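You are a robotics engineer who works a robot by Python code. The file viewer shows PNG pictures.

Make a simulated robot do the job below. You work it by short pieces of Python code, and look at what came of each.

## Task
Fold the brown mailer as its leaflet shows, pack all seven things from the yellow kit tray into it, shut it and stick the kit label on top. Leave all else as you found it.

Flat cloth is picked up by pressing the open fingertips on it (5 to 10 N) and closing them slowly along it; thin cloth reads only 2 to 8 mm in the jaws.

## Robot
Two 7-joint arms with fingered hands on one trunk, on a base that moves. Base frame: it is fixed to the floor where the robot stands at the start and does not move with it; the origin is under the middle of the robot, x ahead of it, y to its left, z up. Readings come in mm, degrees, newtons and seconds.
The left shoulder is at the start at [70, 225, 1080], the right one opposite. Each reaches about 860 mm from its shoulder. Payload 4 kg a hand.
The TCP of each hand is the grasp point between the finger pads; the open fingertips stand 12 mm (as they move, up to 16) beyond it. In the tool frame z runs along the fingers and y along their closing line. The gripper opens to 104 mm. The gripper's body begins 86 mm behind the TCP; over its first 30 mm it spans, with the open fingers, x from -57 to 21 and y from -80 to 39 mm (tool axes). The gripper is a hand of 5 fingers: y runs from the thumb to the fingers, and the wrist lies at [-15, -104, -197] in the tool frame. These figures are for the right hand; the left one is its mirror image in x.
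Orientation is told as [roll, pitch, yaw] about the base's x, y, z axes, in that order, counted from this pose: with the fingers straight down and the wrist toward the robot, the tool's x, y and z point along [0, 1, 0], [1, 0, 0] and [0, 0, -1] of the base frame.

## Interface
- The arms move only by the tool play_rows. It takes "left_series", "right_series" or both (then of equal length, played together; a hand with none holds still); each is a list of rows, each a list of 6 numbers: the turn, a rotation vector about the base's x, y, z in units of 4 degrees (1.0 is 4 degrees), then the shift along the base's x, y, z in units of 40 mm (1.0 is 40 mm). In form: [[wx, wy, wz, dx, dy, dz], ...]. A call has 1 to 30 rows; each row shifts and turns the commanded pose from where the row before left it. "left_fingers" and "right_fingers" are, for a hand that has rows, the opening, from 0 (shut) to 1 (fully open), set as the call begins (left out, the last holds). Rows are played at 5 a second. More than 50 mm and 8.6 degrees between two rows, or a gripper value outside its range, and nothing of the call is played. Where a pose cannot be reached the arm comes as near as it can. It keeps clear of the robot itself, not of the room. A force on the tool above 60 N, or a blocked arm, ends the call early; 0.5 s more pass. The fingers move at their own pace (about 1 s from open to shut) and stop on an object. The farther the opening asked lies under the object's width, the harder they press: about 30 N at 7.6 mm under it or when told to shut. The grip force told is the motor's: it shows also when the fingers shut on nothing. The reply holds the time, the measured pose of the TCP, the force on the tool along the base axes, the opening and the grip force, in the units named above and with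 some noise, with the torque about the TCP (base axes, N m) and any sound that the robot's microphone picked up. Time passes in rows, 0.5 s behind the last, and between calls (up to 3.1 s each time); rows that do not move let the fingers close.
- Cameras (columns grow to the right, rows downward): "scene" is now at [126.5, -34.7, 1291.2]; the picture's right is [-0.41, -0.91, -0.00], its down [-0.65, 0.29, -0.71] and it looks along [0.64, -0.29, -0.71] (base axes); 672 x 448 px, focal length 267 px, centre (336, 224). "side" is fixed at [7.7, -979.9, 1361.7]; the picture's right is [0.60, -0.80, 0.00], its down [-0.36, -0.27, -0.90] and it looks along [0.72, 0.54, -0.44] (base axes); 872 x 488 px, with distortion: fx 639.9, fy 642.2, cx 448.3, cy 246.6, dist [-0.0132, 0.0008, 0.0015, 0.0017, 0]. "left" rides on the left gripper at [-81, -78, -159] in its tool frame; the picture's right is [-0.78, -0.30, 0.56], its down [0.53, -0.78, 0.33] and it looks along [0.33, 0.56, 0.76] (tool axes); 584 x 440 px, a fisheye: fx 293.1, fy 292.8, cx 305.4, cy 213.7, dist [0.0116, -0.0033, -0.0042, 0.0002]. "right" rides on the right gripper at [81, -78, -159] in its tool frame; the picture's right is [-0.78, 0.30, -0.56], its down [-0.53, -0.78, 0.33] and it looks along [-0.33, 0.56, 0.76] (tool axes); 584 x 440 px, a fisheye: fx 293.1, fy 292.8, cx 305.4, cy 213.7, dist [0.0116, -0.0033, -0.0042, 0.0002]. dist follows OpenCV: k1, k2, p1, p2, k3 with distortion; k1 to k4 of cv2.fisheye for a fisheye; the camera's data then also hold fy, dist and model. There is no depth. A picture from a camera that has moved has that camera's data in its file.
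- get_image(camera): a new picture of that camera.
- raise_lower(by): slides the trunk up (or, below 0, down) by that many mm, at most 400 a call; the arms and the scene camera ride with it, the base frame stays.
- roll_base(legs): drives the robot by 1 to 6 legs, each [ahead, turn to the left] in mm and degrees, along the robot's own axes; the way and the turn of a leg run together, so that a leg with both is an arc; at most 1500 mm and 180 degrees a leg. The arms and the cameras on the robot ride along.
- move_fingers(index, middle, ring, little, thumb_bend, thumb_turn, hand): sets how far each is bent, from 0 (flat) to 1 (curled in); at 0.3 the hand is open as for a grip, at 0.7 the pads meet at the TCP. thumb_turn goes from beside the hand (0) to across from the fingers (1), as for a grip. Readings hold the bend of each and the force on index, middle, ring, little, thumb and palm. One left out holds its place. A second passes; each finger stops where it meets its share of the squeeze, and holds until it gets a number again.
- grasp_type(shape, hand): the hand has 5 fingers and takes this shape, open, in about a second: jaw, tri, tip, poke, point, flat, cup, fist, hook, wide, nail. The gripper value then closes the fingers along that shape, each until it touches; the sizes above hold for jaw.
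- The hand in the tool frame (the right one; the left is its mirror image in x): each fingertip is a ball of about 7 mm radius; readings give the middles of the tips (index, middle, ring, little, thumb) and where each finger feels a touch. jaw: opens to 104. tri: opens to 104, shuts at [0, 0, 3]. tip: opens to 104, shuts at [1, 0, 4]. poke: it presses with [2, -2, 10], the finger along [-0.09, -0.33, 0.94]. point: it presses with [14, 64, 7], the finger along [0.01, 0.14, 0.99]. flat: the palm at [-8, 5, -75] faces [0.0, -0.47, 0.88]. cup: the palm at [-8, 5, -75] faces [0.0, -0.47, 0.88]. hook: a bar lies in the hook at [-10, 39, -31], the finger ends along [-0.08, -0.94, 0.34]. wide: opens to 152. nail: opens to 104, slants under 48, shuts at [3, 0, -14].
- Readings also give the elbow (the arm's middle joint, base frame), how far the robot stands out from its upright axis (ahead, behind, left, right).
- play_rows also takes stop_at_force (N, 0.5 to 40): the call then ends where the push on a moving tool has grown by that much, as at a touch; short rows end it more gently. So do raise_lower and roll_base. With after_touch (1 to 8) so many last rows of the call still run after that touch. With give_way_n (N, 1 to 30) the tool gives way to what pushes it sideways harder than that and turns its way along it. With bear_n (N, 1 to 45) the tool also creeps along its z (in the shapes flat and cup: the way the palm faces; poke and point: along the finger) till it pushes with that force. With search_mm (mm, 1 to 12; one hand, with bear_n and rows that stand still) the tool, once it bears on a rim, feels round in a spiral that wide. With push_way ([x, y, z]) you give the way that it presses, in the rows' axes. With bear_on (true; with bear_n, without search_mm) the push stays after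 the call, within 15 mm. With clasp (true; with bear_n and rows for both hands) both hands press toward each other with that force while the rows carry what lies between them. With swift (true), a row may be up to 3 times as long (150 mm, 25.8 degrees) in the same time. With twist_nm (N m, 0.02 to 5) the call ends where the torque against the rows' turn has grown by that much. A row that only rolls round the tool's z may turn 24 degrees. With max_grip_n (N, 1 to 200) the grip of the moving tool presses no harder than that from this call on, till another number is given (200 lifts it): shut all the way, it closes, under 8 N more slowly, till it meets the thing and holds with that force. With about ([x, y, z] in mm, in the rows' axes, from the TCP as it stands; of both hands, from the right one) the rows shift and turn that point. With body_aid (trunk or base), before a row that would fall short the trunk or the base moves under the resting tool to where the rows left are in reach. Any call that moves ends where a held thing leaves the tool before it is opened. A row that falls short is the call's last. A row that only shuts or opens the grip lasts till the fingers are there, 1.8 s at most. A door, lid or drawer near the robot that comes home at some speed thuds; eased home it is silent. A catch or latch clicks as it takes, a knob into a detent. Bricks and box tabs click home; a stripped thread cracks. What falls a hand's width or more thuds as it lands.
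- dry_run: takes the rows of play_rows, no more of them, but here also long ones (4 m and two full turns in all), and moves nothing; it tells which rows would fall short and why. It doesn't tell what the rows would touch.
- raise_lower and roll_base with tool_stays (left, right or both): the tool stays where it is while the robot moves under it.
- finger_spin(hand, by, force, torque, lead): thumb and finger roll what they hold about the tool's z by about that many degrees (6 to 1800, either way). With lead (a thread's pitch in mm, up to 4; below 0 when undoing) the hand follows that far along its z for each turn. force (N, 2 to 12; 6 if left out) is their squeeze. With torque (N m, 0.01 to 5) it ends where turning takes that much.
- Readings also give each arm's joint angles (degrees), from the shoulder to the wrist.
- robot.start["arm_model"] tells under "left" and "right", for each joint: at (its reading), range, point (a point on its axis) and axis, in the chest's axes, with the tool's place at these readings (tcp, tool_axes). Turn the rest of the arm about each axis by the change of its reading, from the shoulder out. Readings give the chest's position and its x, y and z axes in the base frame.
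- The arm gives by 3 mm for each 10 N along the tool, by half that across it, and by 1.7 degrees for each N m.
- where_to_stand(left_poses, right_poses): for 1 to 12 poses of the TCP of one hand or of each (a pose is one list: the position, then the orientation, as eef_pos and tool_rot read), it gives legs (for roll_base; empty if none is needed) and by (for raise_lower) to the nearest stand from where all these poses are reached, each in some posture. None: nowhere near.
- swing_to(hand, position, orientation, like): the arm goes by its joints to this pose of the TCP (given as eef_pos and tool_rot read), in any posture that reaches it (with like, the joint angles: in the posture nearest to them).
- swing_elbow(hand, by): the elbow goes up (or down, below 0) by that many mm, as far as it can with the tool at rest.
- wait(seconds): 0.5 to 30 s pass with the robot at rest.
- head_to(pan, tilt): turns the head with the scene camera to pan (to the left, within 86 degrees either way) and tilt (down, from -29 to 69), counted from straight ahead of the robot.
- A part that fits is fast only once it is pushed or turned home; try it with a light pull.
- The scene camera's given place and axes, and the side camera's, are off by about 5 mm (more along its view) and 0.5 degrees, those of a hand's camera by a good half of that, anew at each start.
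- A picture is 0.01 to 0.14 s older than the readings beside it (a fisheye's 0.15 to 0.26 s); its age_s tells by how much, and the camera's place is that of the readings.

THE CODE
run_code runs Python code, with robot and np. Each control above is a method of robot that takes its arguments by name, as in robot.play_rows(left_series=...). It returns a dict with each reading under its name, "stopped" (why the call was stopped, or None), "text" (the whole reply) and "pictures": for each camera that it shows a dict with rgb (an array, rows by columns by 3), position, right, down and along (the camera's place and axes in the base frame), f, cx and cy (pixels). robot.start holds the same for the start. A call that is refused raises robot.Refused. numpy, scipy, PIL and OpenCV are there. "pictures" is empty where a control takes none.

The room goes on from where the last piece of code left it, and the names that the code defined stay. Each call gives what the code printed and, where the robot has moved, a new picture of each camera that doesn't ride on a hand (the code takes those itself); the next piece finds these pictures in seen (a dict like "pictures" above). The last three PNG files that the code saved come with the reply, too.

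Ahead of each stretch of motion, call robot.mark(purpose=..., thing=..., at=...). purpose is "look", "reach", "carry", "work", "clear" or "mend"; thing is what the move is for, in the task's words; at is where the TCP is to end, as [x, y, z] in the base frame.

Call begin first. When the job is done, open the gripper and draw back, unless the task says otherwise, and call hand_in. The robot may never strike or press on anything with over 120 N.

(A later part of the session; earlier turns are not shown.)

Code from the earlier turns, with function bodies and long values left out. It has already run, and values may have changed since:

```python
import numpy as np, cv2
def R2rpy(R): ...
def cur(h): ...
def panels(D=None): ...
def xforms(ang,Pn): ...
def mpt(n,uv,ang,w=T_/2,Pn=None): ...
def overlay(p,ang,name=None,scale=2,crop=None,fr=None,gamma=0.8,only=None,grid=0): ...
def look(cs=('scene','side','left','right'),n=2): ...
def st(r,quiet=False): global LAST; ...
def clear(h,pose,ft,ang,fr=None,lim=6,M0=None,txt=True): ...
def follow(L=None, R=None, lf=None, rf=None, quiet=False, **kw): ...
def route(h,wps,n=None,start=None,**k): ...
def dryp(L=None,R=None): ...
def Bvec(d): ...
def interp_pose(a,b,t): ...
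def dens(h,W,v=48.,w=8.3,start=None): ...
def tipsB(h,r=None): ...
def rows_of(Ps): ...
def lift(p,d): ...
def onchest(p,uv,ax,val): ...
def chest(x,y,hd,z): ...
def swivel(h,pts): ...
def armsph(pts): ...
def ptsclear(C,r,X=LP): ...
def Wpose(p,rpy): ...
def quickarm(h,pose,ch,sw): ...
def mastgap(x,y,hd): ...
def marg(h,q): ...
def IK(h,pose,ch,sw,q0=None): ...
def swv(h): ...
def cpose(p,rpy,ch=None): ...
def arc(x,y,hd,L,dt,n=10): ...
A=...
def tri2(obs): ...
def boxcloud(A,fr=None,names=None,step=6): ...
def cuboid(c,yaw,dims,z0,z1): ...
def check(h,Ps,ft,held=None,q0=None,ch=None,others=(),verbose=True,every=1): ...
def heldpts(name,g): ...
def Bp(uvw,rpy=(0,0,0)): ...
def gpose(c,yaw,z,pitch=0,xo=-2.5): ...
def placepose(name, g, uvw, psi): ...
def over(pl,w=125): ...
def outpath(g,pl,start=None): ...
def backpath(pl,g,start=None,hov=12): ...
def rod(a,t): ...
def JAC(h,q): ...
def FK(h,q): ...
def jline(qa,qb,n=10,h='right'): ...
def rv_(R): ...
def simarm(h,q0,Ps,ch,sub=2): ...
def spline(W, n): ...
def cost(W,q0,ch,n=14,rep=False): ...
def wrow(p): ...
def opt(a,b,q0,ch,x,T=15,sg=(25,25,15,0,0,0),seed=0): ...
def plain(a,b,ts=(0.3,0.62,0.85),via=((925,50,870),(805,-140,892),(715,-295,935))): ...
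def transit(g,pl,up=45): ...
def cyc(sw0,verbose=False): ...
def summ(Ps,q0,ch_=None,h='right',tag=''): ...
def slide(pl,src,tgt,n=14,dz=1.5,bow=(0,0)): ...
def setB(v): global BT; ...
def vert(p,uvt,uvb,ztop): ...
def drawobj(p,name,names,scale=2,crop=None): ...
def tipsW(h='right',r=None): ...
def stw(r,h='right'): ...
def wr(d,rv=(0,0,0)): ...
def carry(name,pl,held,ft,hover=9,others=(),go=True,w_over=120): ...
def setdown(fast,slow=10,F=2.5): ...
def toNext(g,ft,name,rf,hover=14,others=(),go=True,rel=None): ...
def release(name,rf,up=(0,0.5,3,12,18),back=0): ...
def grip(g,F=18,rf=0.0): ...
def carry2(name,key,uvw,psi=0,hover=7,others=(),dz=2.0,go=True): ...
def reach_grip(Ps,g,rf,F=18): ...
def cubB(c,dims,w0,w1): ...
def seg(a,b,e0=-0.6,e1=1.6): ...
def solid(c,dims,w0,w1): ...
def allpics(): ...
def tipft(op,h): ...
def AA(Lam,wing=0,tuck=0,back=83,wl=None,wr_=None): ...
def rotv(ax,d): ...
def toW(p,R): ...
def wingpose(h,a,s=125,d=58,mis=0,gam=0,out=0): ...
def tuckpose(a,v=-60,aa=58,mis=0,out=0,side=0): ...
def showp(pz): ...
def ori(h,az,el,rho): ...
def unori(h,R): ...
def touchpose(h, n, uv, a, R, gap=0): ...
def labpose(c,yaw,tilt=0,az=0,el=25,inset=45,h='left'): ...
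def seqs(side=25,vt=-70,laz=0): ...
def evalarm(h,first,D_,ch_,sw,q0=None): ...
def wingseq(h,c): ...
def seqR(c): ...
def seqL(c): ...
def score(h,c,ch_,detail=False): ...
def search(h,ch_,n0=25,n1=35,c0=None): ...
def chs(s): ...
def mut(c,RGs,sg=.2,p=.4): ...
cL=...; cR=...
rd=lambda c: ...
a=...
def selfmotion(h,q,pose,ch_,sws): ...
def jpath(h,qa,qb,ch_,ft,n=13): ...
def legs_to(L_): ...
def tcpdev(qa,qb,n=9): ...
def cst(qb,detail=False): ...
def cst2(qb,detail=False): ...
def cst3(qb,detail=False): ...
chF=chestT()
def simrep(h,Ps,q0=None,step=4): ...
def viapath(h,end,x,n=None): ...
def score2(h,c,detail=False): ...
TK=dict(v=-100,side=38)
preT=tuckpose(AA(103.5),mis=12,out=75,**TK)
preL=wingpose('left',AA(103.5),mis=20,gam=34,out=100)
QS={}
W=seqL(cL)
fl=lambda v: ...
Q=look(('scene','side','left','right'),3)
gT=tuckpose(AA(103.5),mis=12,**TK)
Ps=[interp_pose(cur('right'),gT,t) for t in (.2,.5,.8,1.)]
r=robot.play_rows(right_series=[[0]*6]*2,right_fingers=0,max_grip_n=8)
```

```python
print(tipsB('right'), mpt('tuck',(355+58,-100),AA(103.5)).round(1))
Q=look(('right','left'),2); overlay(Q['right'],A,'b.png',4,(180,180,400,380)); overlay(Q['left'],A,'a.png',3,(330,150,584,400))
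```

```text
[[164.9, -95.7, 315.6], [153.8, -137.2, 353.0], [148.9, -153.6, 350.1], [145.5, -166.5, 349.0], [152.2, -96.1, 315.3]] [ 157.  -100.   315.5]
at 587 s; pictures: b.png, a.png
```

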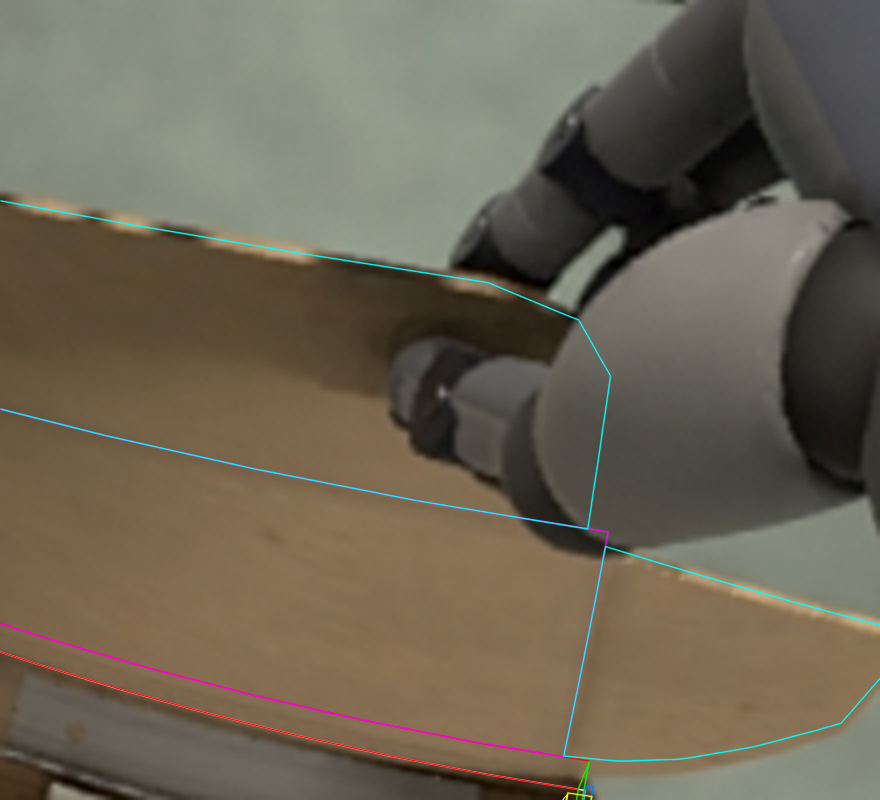

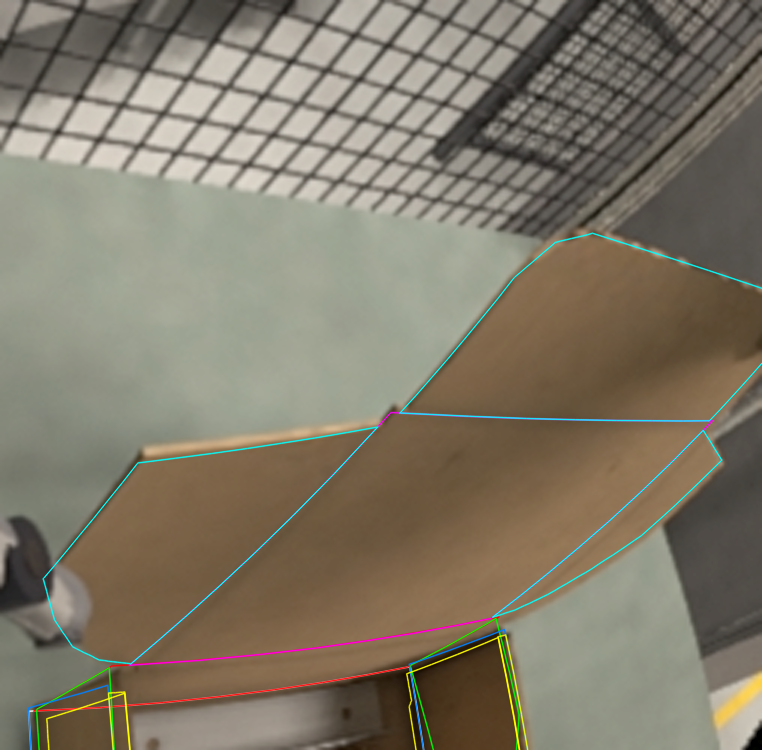

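```python
TK2=dict(v=-97.5,side=38)
ths=[3,10,20,31,42,53,64,75,86,97,107,115,120]
Ps=[tuckpose(AA(103.5-4*min(1,t/25),0,t),mis=12-37*t/120,**TK2) for t in ths]
simrep('right',Ps)
robot.mark(purpose='work',thing='tuck of the lid',at=fl(Ps[-1][0]))
r=follow(R=Ps)
print(tipsB('right')[0],tipsB('right')[4])
Q=look(('scene','right','left'),2); a=AA(99.5,0,120)
overlay(Q['right'],a,'b.png',2); overlay(Q['left'],a,'a.png',3,(330,150,584,400)); overlay(Q['scene'],a,'c.png',4,(240,120,460,330))
```

```text
right n 13 marg [88.0, 27.0, 131.0, 50.0, 44.0, 43.0, 49.0] q6 -72.0 -34.0 dq 23.0 ey 255.0 leaf 704 err 0.0 sw [22, 23, 14, -3] qe [26.0, 4.0, 15.0, 61.0, 120.0, -64.0, -123.0]
Traceback (most recent call last):
  File "code329", line 6, in <module>
    r=follow(R=Ps)
  File "code45", line 26, in follow
    r=robot.play_rows(**a); st(r,True)
Refused: row 3 steps farther than a row can; nothing moved
at 587 s; pictures: scene, side
```

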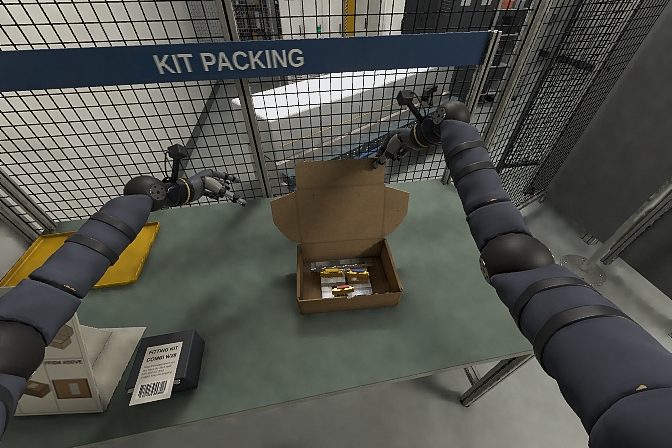

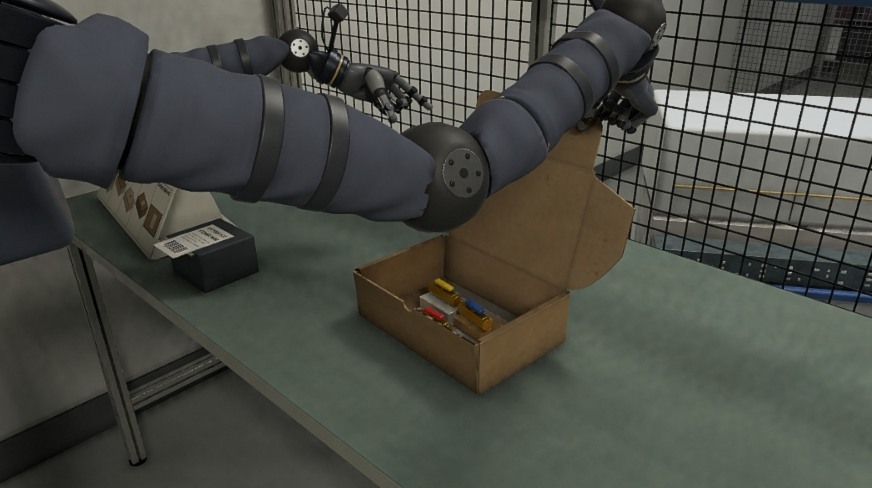

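```python
ths=[2.5,7,13,20,27,35,43,51,59,67,75,83,91,99,107,113,118,120]
Ps=[tuckpose(AA(103.5-4*min(1,t/25),0,t),mis=12-37*t/120,**TK2) for t in ths]
print(np.round(np.linalg.norm(np.array(rows_of([cur('right')]+Ps))[:,:3],axis=1)*4,1))
r=follow(R=Ps)
print(tipsB('right')[0],tipsB('right')[4],r['right_joint angles'])
Q=look(('scene','right','left'),2); a=AA(99.5,0,120)
overlay(Q['right'],a,'b.png',2); overlay(Q['left'],a,'a.png',3,(330,150,584,400)); overlay(Q['scene'],a,'c.png',4,(240,120,460,330))
```

```text
[2.6 4.2 5.6 6.6 6.2 6.2 6.2 6.2 6.2 6.2 6.2 6.2 6.2 6.2 6.2 4.7 3.9 1.6]
t 591.5
   L [144.5, 271.6, 270.1] [-53.7, 2.0, 16.3] F [-0.3, 0.0, -0.1] open 101.5 ff [0.0, 0.2, 0.0, 0.0, 0.0, 0.0]
   R [72.5, -99.1, 246.0] [-58.5, -75.3, 93.6] F [-0.6, 1.4, 5.2] open 0.2 ff [11.6, 0.0, 0.0, 0.1, 5.8, 0.0]
[76.0, -93.2, 252.6] [73.5, -99.9, 240.0] [25.9, 4.6, 14.5, 61.2, 121.4, -63.5, -123.4]
at 591 s; pictures: scene, side, b.png, a.png, c.png
```

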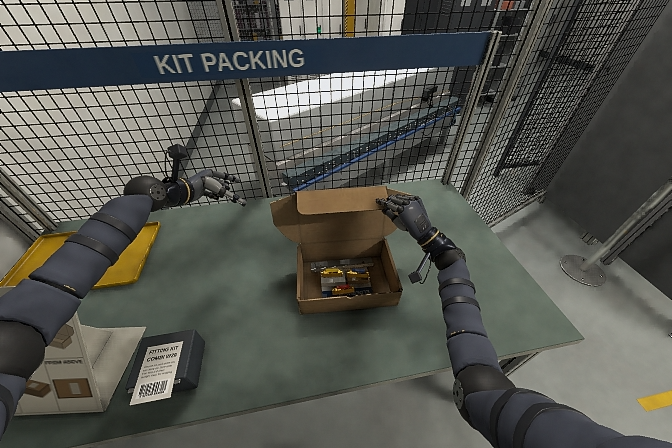

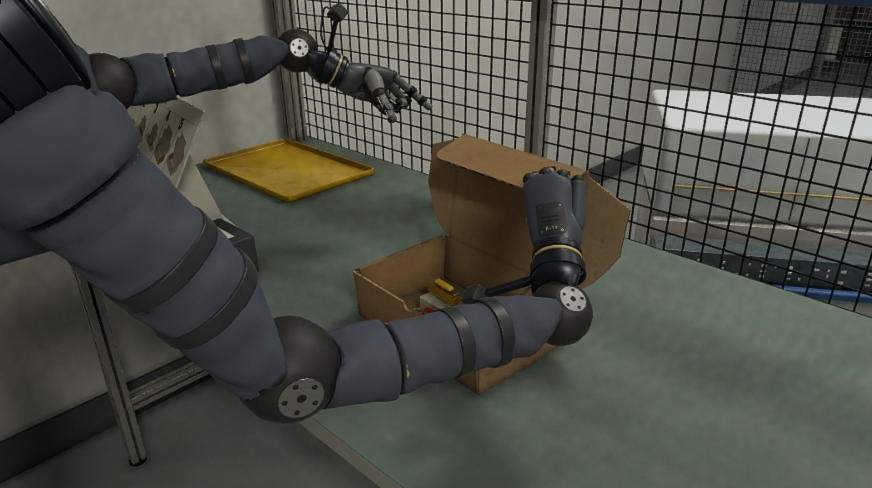

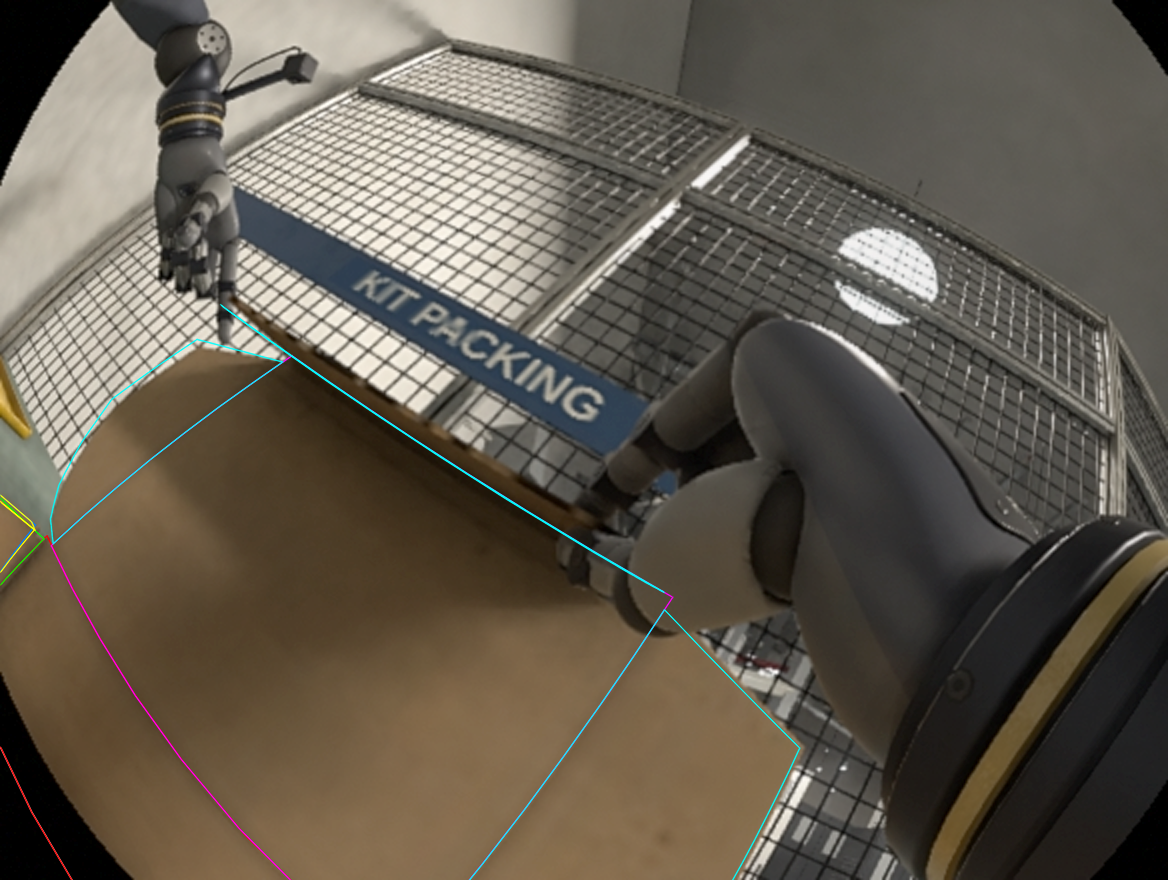

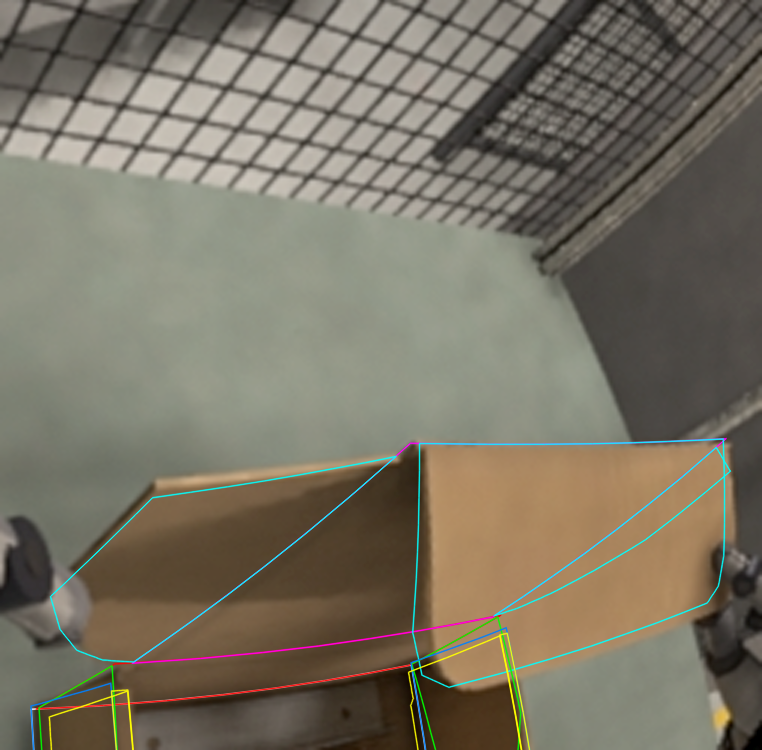

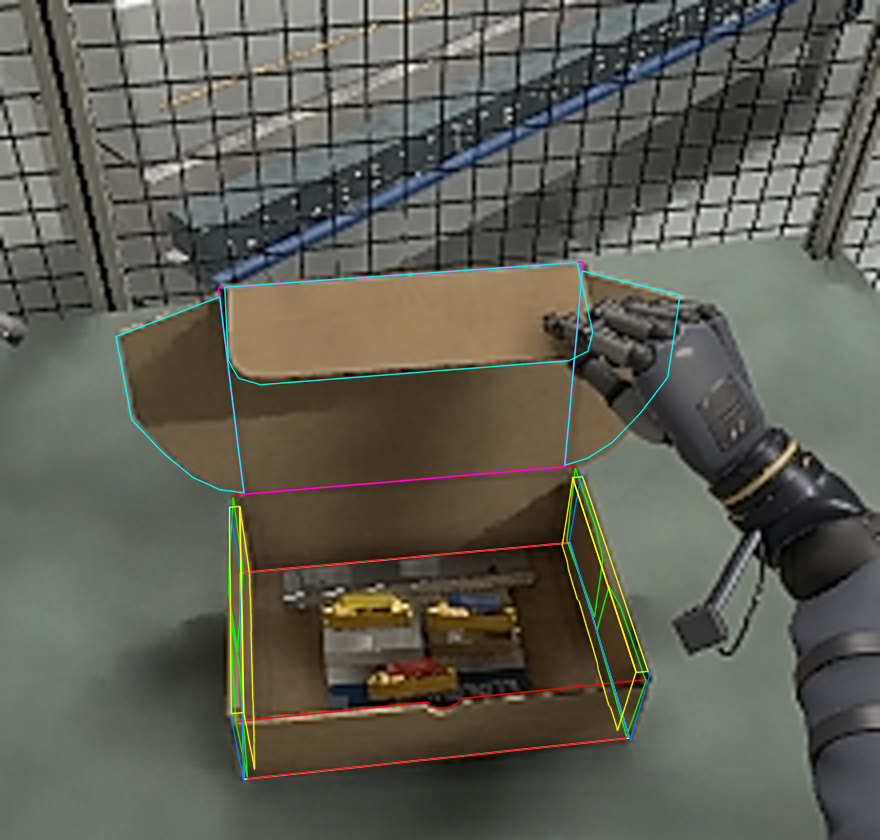

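```python
def tp(t,L_=99.5): return tuckpose(AA(L_,0,t),mis=12-37*t/120,**TK2)
r=robot.play_rows(right_series=rows_of([tp(120),tp(112),tp(104),tp(100),tp(100),tp(100)])); st(r); print(r['right_torque'])
r=robot.play_rows(right_series=rows_of([tp(100),tp(93),tp(85),tp(80),tp(80),tp(80)])); st(r); print(r['right_torque'])
Q=look(('left',),2); overlay(Q['left'],AA(99.5,0,80),'a.png',3,(330,150,584,400))
```

```text
t 592.5
   L [144.6, 271.3, 269.8] [-53.7, 2.0, 16.3] F [-0.1, -0.1, -0.1] open 101.5 ff [0.0, 0.0, 0.0, 0.0, 0.0, 0.1]
   R [68.3, -100.6, 264.0] [-0.5, -72.2, 38.3] F [-0.3, 2.9, 2.7] open 0.2 ff [9.0, 0.1, 0.0, 0.1, 6.0, 0.0]
[0.02, 0.0, 0.0]
t 593.6
   L [144.8, 270.7, 268.2] [-53.7, 2.0, 16.3] F [-0.2, -0.5, -0.3] open 101.5 ff [0.0, 0.0, 0.1, 0.1, 0.1, 0.0]
   R [73.4, -100.5, 282.6] [23.8, -59.9, 15.5] F [0.1, 2.2, 1.7] open 0.2 ff [7.7, 0.0, 0.1, 0.1, 6.4, 0.0]
[0.0, 0.0, -0.03]
at 594 s; pictures: scene, side, a.png
```

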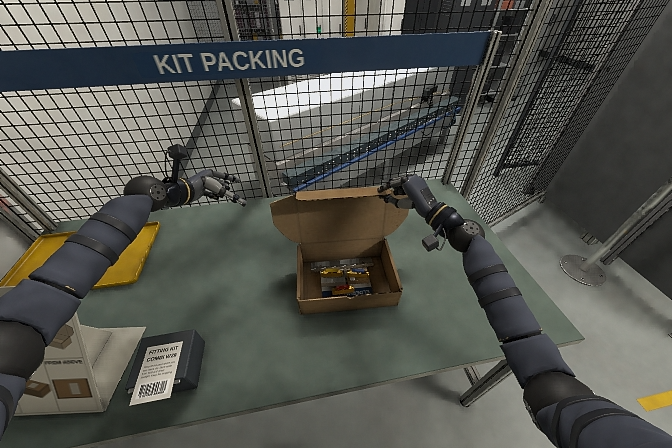

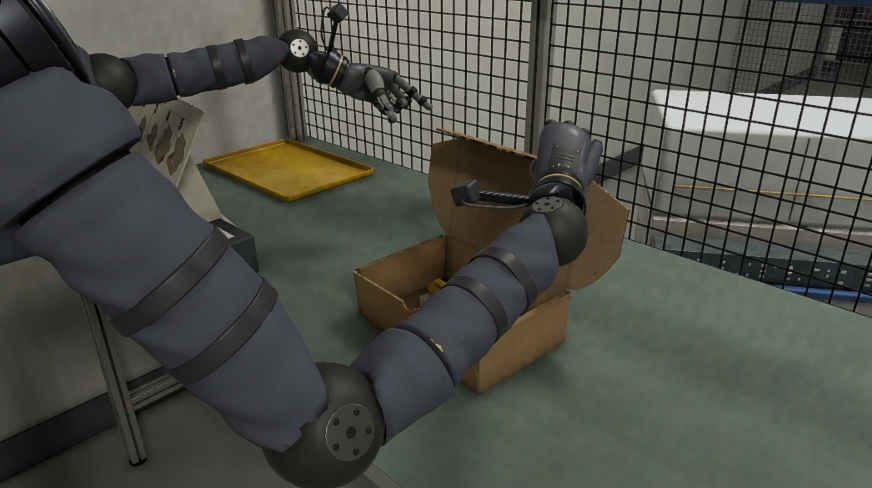

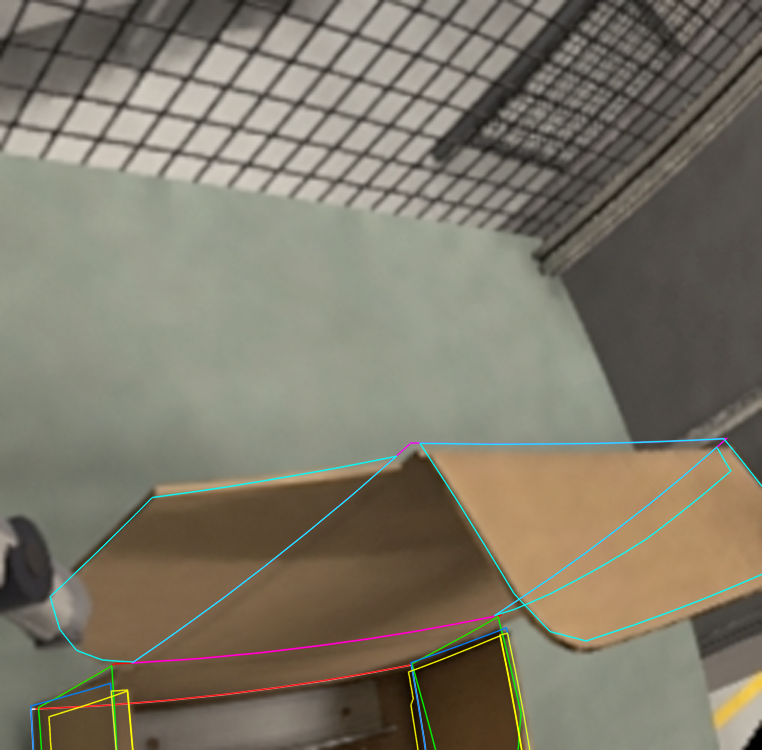

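```python
a=AA(101,0,52)
preR=wingpose('right',a,mis=20,gam=32,out=55)
t1=tp(70); t2=tp(60,100.5); o1=tuckpose(AA(101,0,55),mis=-2,out=48,**TK2)
mid=interp_pose(o1,preR,.5); mid=(mid[0]+Bvec((0,-25,15)),mid[1])
PT_=[t1,t2]+route('right',[o1,mid,preR],start=t2,v=35,w=7.5)
for pz in PT_: print(showp(pz)[0],clear('right',pz,tipft(.35,'right'),a,lim=14))
q=simrep('right',PT_); simrep('right',dens('right',seqR(cR)[6:],v=40,w=8,start=preR),q)
preL2=wingpose('left',a,mis=20,gam=34,out=55); PL_=[interp_pose(cur('left'),preL2,t) for t in np.linspace(0,1,5)[1:]]
```

```text
[79.0, -99.0, 292.0] index-tuck:-6.7, middle-tuck:4.2, ring-tuck:10.4
[89.0, -99.0, 301.0] middle-tuck:1.7, index-tuck:6.7, ring-tuck:12.8
[81.0, -110.0, 311.0] index-tuck:8.4
[68.0, -131.0, 331.0] 
[78.0, -154.0, 322.0] 
[88.0, -178.0, 313.0] 
[98.0, -202.0, 305.0] 
[107.0, -214.0, 289.0] 
[117.0, -222.0, 271.0] 
[127.0, -231.0, 253.0] 
[132.0, -235.0, 244.0] 
right n 11 marg [89.0, 47.0, 114.0, 50.0, 55.0, 71.0, 107.0] q6 -44.0 -17.0 dq 31.0 ey 395.0 leaf 759 err 0.0 sw [40, 56, 54] qe [50.0, 40.0, -32.0, 54.0, 95.0, -44.0, 15.0]
right n 40 marg [56.0, 41.0, 86.0, 22.0, 69.0, 51.0, 13.0] q6 -64.0 -31.0 dq 26.0 ey 316.0 leaf 574 err 0.0 sw [52, 59, 38, 26, 25, 58, 65, 63, 63, 59] qe [31.0, 35.0, -61.0, 105.0, -5.0, -60.0, 83.0]
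at 594 s; pictures: none, as the robot has not moved
```

```python
robot.mark(purpose='reach',thing='wings of the lid',at=fl(preR[0]))
PL_=[interp_pose(cur('left'),preL2,t) for t in np.linspace(0,1,len(PT_)+1)[1:]]
r=follow(L=PL_,R=PT_,lf=0.35,rf=0.35)
print(r['right_joint angles'],r['left_joint angles'])
Q=look(('scene','side','right','left'),4); a=AA(101,0,52)
overlay(Q['right'],a,'b.png',2); overlay(Q['left'],a,'a.png',2); overlay(Q['scene'],a,'c.png',4,(220,120,480,330))
```

```text
Traceback (most recent call last):
  File "code333", line 3, in <module>
    r=follow(L=PL_,R=PT_,lf=0.35,rf=0.35)
  File "code45", line 26, in follow
    r=robot.play_rows(**a); st(r,True)
Refused: row 2 steps farther than a row can; nothing moved
at 594 s; pictures: scene, side
```

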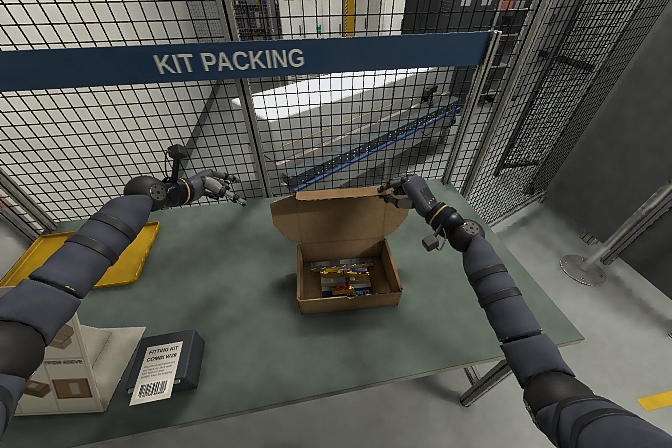

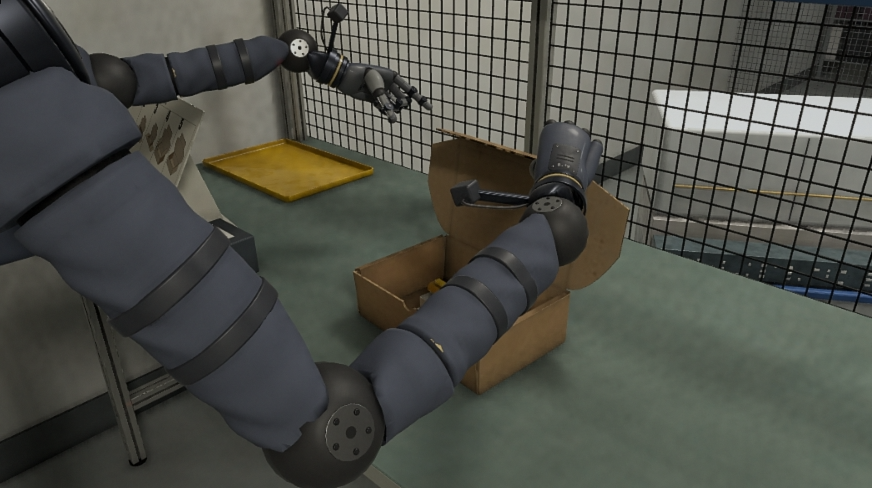

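```python
PT_=dens('right',PT_,v=48,w=8.2); print(len(PT_),np.round(np.linalg.norm(np.array(rows_of([cur('right')]+PT_))[:,:3],axis=1)*4,1))
PL_=[interp_pose(cur('left'),preL2,t) for t in np.linspace(0,1,len(PT_)+1)[1:]]
r=follow(L=PL_,R=PT_,lf=0.35,rf=0.35)
print(r['right_joint angles'],r['left_joint angles'])
Q=look(('scene','side','right','left'),4); a=AA(101,0,52)
overlay(Q['right'],a,'b.png',2); overlay(Q['left'],a,'a.png',2); overlay(Q['scene'],a,'c.png',4,(220,120,480,330))
```

```text
12 [8.1 4.4 4.4 1.2 2.7 7.2 7.2 7.2 7.2 7.2 7.2 3.6]
t 596.5
   L [132.1, 233.9, 247.3] [-54.5, -0.5, 16.9] F [0.1, 0.5, -0.1] open 36.0 ff [0.0, 0.0, 0.1, 0.1, 0.0, 0.0]
   R [130.8, -234.1, 244.1] [56.6, 0.2, -16.9] F [-1.0, 1.0, -0.3] open 37.5 ff [0.1, 0.0, 0.0, 0.0, 0.0, 0.0]
[48.7, 38.1, -28.0, 53.9, 91.7, -45.7, 15.4] [51.7, 33.9, -48.3, 72.5, 62.9, -33.2, 57.7]
at 596 s; pictures: scene, side, b.png, a.png, c.png
```

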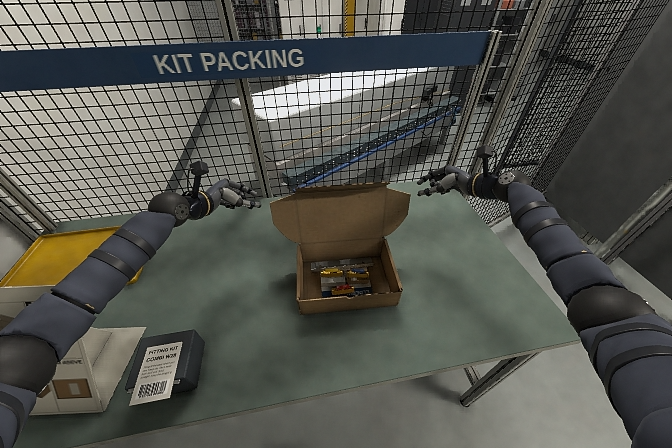

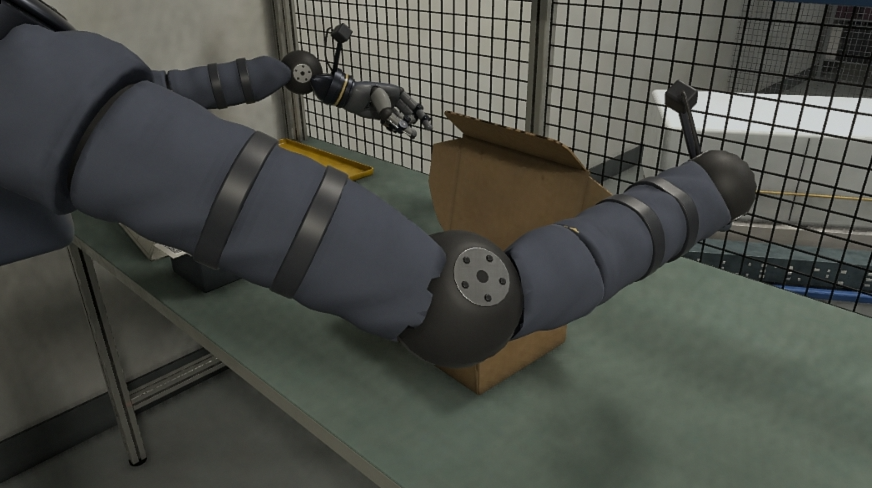

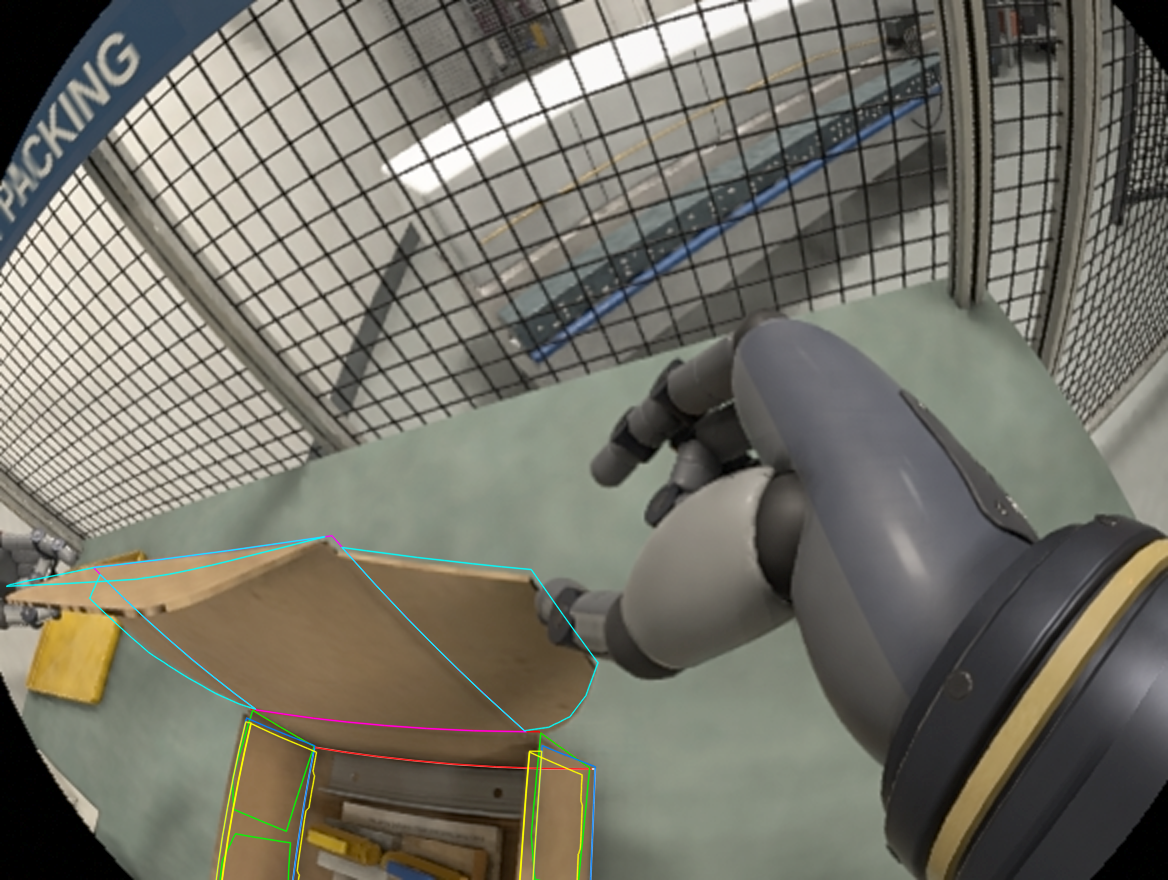

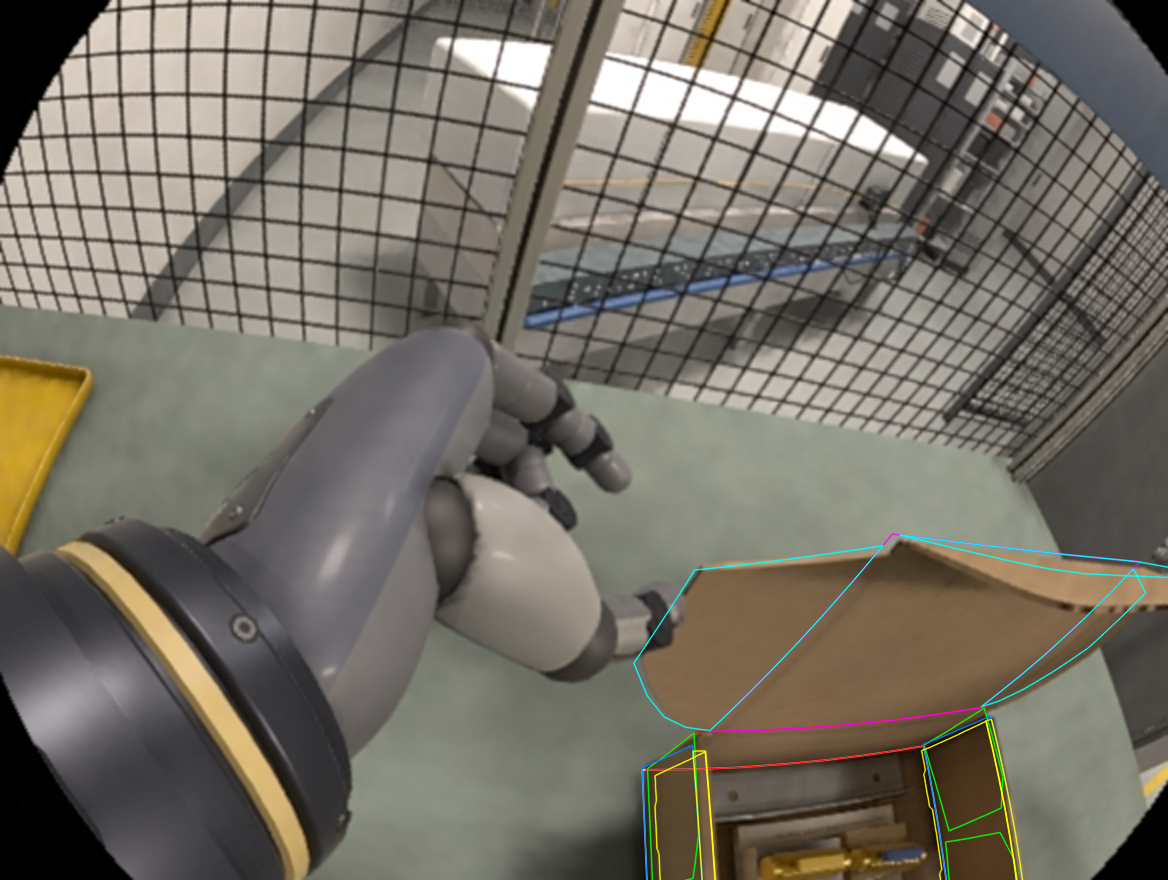

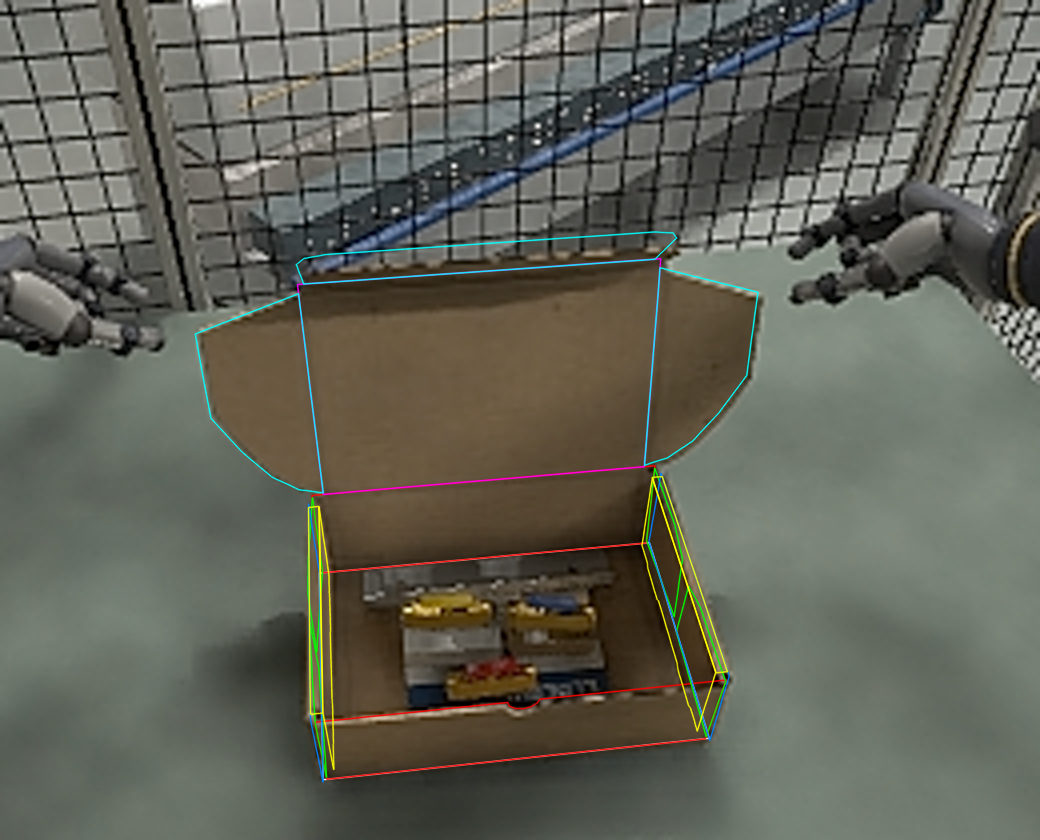

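```python
a=AA(100,0,65,wl=-3,wr_=1)
overlay(Q['right'],a,'b.png',3,(0,230,330,400)); overlay(Q['left'],a,'a.png',3,(290,230,584,400))
def wingpath(h,c,stage):
    g0,g1,g2,m0,m1=c['g0'],c['g1'],c['g2'],c['m0'],c['m1']; out=[]
    if stage==1:
        for th in (2,6,12,20,29,38,47,56,65,74,82,89,93,95):
            f=th/95; L_=100-3*min(1,th/12)-6*f; out.append((wingpose(h,AA(L_,th,65,83+1*f),mis=m0+(m1-m0)*f,gam=g0+(g1-g0)*f),(L_,th,83+f)))
    else:
        for L_ in (89,85,80,75,70,65,60,55,51,47.5,45):
            f=(91-L_)/46; th=95-2*f; bk=84+2*f; out.append((wingpose(h,AA(L_,th,65,bk),mis=m1,gam=g1+(g2-g1)*f),(L_,th,bk)))
    return out
cR.update(g2=58); cL.update(g2=58)
for h,c in (('right',cR),('left',cL)):
    W1=wingpath(h,c,1); W2=wingpath(h,c,2)
    for pz,(L_,th,bk) in W1[9::4]+W2[4::3]: print(h,L_,th,showp(pz)[0],clear(h,pz,tipft(0,h),AA(L_,th,66,bk),lim=16))
    Ps=[wingpose(h,a,mis=c['m0'],gam=c['g0'])]+[w[0] for w in W1+W2]; simrep(h,Ps); print(np.round(np.linalg.norm(np.array(rows_of(Ps))[:,:3],axis=1)*4,1).max())
```

```text
right 92.32631578947368 74 [47.0, -145.0, 220.0] index-wingR:-2.0, thumb-wingR:-1.6, middle-wingR:10.4
right 91.0 95 [41.0, -123.0, 219.0] index-wingR:-2.3, thumb-wingR:-2.2, middle-wingR:12.0
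right 70 94.08695652173913 [-4.0, -124.0, 190.0] index-wingR:-2.3, thumb-wingR:-2.2, middle-wingR:10.7
right 55 93.43478260869566 [-29.0, -124.0, 160.0] thumb-wingR:-2.3, index-wingR:-2.3, middle-wingR:9.0
right 45 93.0 [-41.0, -125.0, 137.0] index-wingR:-2.3, thumb-wingR:-2.2, middle-wingR:8.1, little-sideR:13.0, little-rimR:13.0, little-front:14.2, little-inR:15.1, little-earFR:15.6
right n 26 marg [57.0, 22.0, 115.0, 36.0, 72.0, 60.0, 29.0] q6 -55.0 -29.0 dq 18.0 ey 216.0 leaf 595 err 0.0 sw [50, 55, 31, 7, 3, 1, -2] qe [-9.0, -1.0, -7.0, 104.0, -55.0, -31.0, 143.0]
5.9
left 92.32631578947368 74 [47.0, 145.0, 220.0] index-wingL:-2.0, thumb-wingL:-1.6, middle-wingL:10.6
left 91.0 95 [41.0, 123.0, 219.0] thumb-wingL:-2.5, index-wingL:-2.4, middle-wingL:12.2
left 70 94.08695652173913 [-4.0, 124.0, 190.0] thumb-wingL:-2.5, index-wingL:-2.4, middle-wingL:11.1
left 55 93.43478260869566 [-29.0, 124.0, 160.0] thumb-wingL:-2.7, index-wingL:-2.4, middle-wingL:9.3
left 45 93.0 [-41.0, 125.0, 137.0] thumb-wingL:-2.5, index-wingL:-2.4, middle-wingL:8.5, little-sideL:13.0, little-rimL:13.0, little-front:14.4, little-inL:15.2, little-earFL:15.6
left n 26 marg [70.0, 14.0, 97.0, 46.0, 94.0, 49.0, 7.0] q6 -66.0 -29.0 dq 15.0 ey 162.0 leaf 124 err 0.0 sw [57, 42, 21, 4, 2, 2, 2] qe [4.0, -1.0, -39.0, 91.0, -70.0, -59.0, 165.0]
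6.0
at 596 s; pictures: b.png, a.png
```

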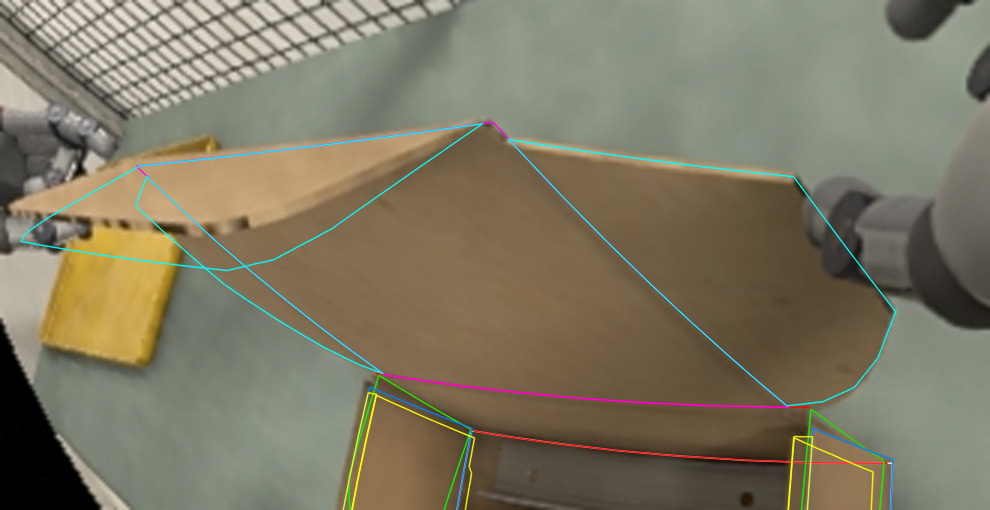

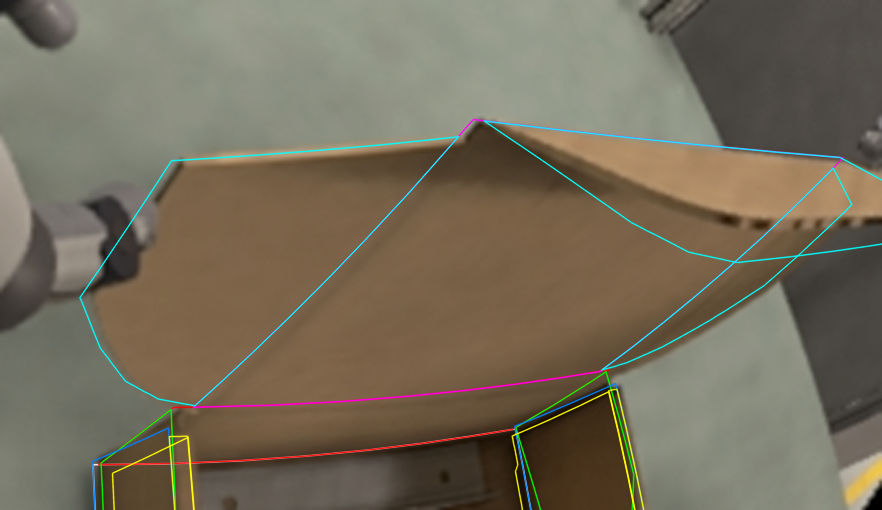

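```python
gL=wingpose('left',a,mis=cL['m0'],gam=cL['g0']); gR_=wingpose('right',a,mis=cR['m0'],gam=cR['g0'])
PLs=[gL]+[w[0] for w in wingpath('left',cL,1)+wingpath('left',cL,2)]; PRs=[gR_]+[w[0] for w in wingpath('right',cR,1)+wingpath('right',cR,2)]
print(dryp(PLs,PRs))
for g1 in (18,28,38):
  for m1 in (-22,-26):
    c=dict(cL,g1=g1,m1=m1); print(g1,m1,end=' '); simrep('left',[gL]+[w[0] for w in wingpath('left',c,1)+wingpath('left',c,2)])
for g1 in (20,30,40):
    c=dict(cR,g1=g1,m1=-23); print(g1,end=' '); simrep('right',[gR_]+[w[0] for w in wingpath('right',c,1)+wingpath('right',c,2)])
```

```text
every row is in reach
18 -22 left n 26 marg [70.0, 14.0, 97.0, 46.0, 94.0, 49.0, 7.0] q6 -66.0 -29.0 dq 15.0 ey 162.0 leaf 124 err 0.0 sw [57, 42, 21, 4, 2, 2, 2] qe [4.0, -1.0, -39.0, 91.0, -70.0, -59.0, 165.0]
18 -26 left n 26 marg [68.0, 16.0, 97.0, 45.0, 96.0, 52.0, 9.0] q6 -63.0 -29.0 dq 15.0 ey 173.0 leaf 124 err 0.0 sw [57, 43, 22, 6, 3, 2, 2] qe [2.0, 0.0, -38.0, 93.0, -68.0, -54.0, 163.0]
28 -22 left n 26 marg [75.0, 17.0, 97.0, 46.0, 100.0, 36.0, 4.0] q6 -79.0 -29.0 dq 15.0 ey 181.0 leaf 124 err 0.0 sw [57, 43, 26, 13, 11, 11, 12] qe [9.0, 4.0, -47.0, 91.0, -64.0, -66.0, 168.0]
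28 -26 left n 26 marg [74.0, 20.0, 97.0, 45.0, 101.0, 38.0, 5.0] q6 -77.0 -29.0 dq 15.0 ey 194.0 leaf 124 err 0.0 sw [57, 44, 27, 14, 13, 12, 13] qe [8.0, 6.0, -46.0, 93.0, -63.0, -61.0, 167.0]
38 -22 left n 26 marg [79.0, 19.0, 94.0, 47.0, 101.0, 25.0, 1.0] q6 -90.0 -29.0 dq 15.0 ey 190.0 leaf 124 err 0.0 sw [57, 44, 30, 19, 18, 19, 20] qe [13.0, 8.0, -53.0, 91.0, -60.0, -71.0, 171.0]
38 -26 left n 26 marg [78.0, 21.0, 95.0, 44.0, 101.0, 27.0, 2.0] q6 -88.0 -29.0 dq 15.0 ey 204.0 leaf 124 err 0.0 sw [57, 45, 31, 20, 19, 20, 21] qe [12.0, 10.0, -52.0, 93.0, -59.0, -66.0, 170.0]
20 right n 26 marg [57.0, 22.0, 115.0, 36.0, 72.0, 61.0, 32.0] q6 -54.0 -28.0 dq 18.0 ey 219.0 leaf 603 err 0.0 sw [50, 55, 33, 9, 4, 3, -1] qe [-9.0, -1.0, -6.0, 104.0, -51.0, -28.0, 140.0]
30 right n 26 marg [60.0, 34.0, 114.0, 34.0, 72.0, 43.0, 18.0] q6 -72.0 -30.0 dq 18.0 ey 283.0 leaf 605 err 0.0 sw [50, 56, 38, 21, 18, 18, 14] qe [-6.0, 11.0, -17.0, 104.0, -54.0, -39.0, 154.0]
40 right n 26 marg [63.0, 40.0, 114.0, 33.0, 72.0, 30.0, 9.0] q6 -85.0 -31.0 dq 18.0 ey 312.0 leaf 610 err 0.0 sw [50, 56, 42, 29, 27, 28, 26] qe [-3.0, 20.0, -25.0, 104.0, -53.0, -46.0, 163.0]
at 596 s; pictures: scene, side
```

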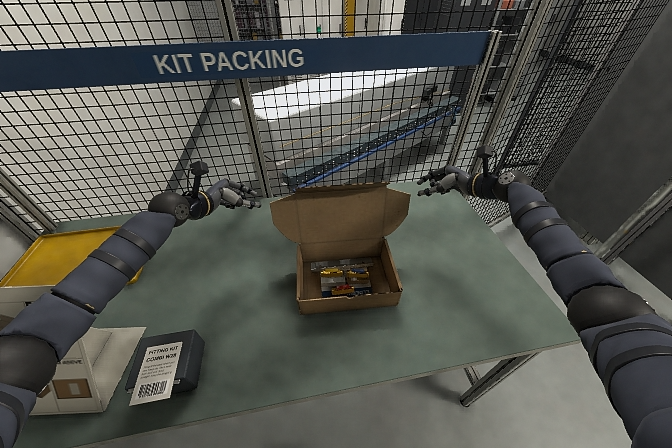

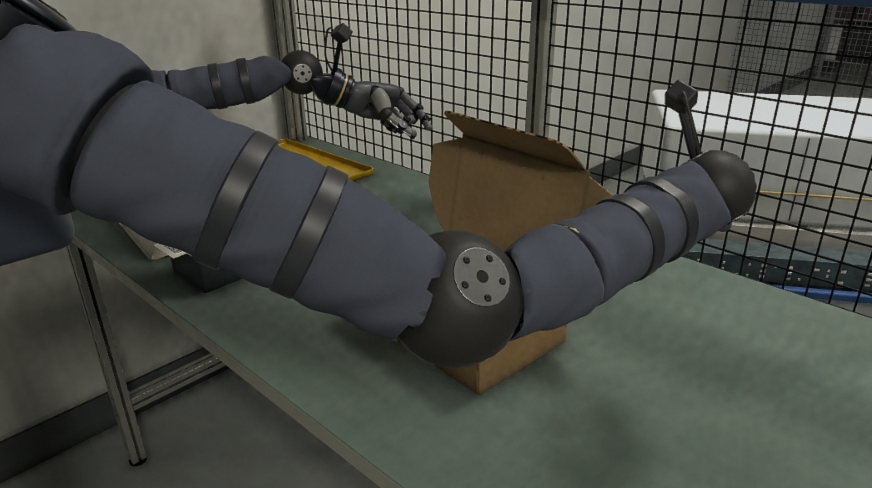

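```python
cL.update(g1=24,m1=-23); cR.update(g1=26,m1=-22)
gL=(gL[0]+Bvec((0,-1.5,0)),gL[1])
robot.mark(purpose='reach',thing='wings of the lid',at=fl(gR_[0]))
ts=(.2,.5,.8,1.)
r=follow(L=[interp_pose(cur('left'),gL,t) for t in ts],R=[interp_pose(cur('right'),gR_,t) for t in ts],quiet=True)
r=robot.play_rows(left_series=[[0]*6]*3,right_series=[[0]*6]*3,left_fingers=0,right_fingers=0,max_grip_n=9); st(r)
def pinchB(h): T=np.array(tipsB(h)); return (T[0]+T[4])/2
def inpanel(n,X,a): M=xforms(a,panels())[n]; return ((X-M[:3,3])@M[:3,:3]).round(1)
for h,n in (('left','wingL'),('right','wingR')): print(h,pinchB(h),inpanel(n,pinchB(h),a)-[175.5,0,0],r[h+'_fingertips'][0],r[h+'_fingertips'][4])
Q=look(('right','left'),3)
overlay(Q['right'],a,'b.png',3,(100,180,400,400)); overlay(Q['left'],a,'a.png',3,(220,180,520,400))
```

```text
t 601.3
   L [125.9, 187.8, 214.7] [-55.2, -1.1, 13.3] F [0.4, -0.1, -0.2] open 0.8 ff [7.6, 0.0, 0.0, 0.0, 7.9, 0.0]
   R [123.6, -190.3, 216.8] [56.1, -0.8, -17.9] F [-0.9, 1.2, 0.0] open 0.0 ff [8.6, 0.0, 0.0, 0.0, 9.1, 0.0]
left [123.1  183.95 213.45] [130.7 183.8   5.1] [-1.7, 3.2, 3.7] [0.0, -10.4, 2.8]
right [ 123.1  -186.25  215.75] [ 132.9 -186.3    1.5] [2.3, 4.7, 4.5] [0.1, -8.2, 2.9]
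at 601 s; pictures: scene, side, b.png, a.png
```

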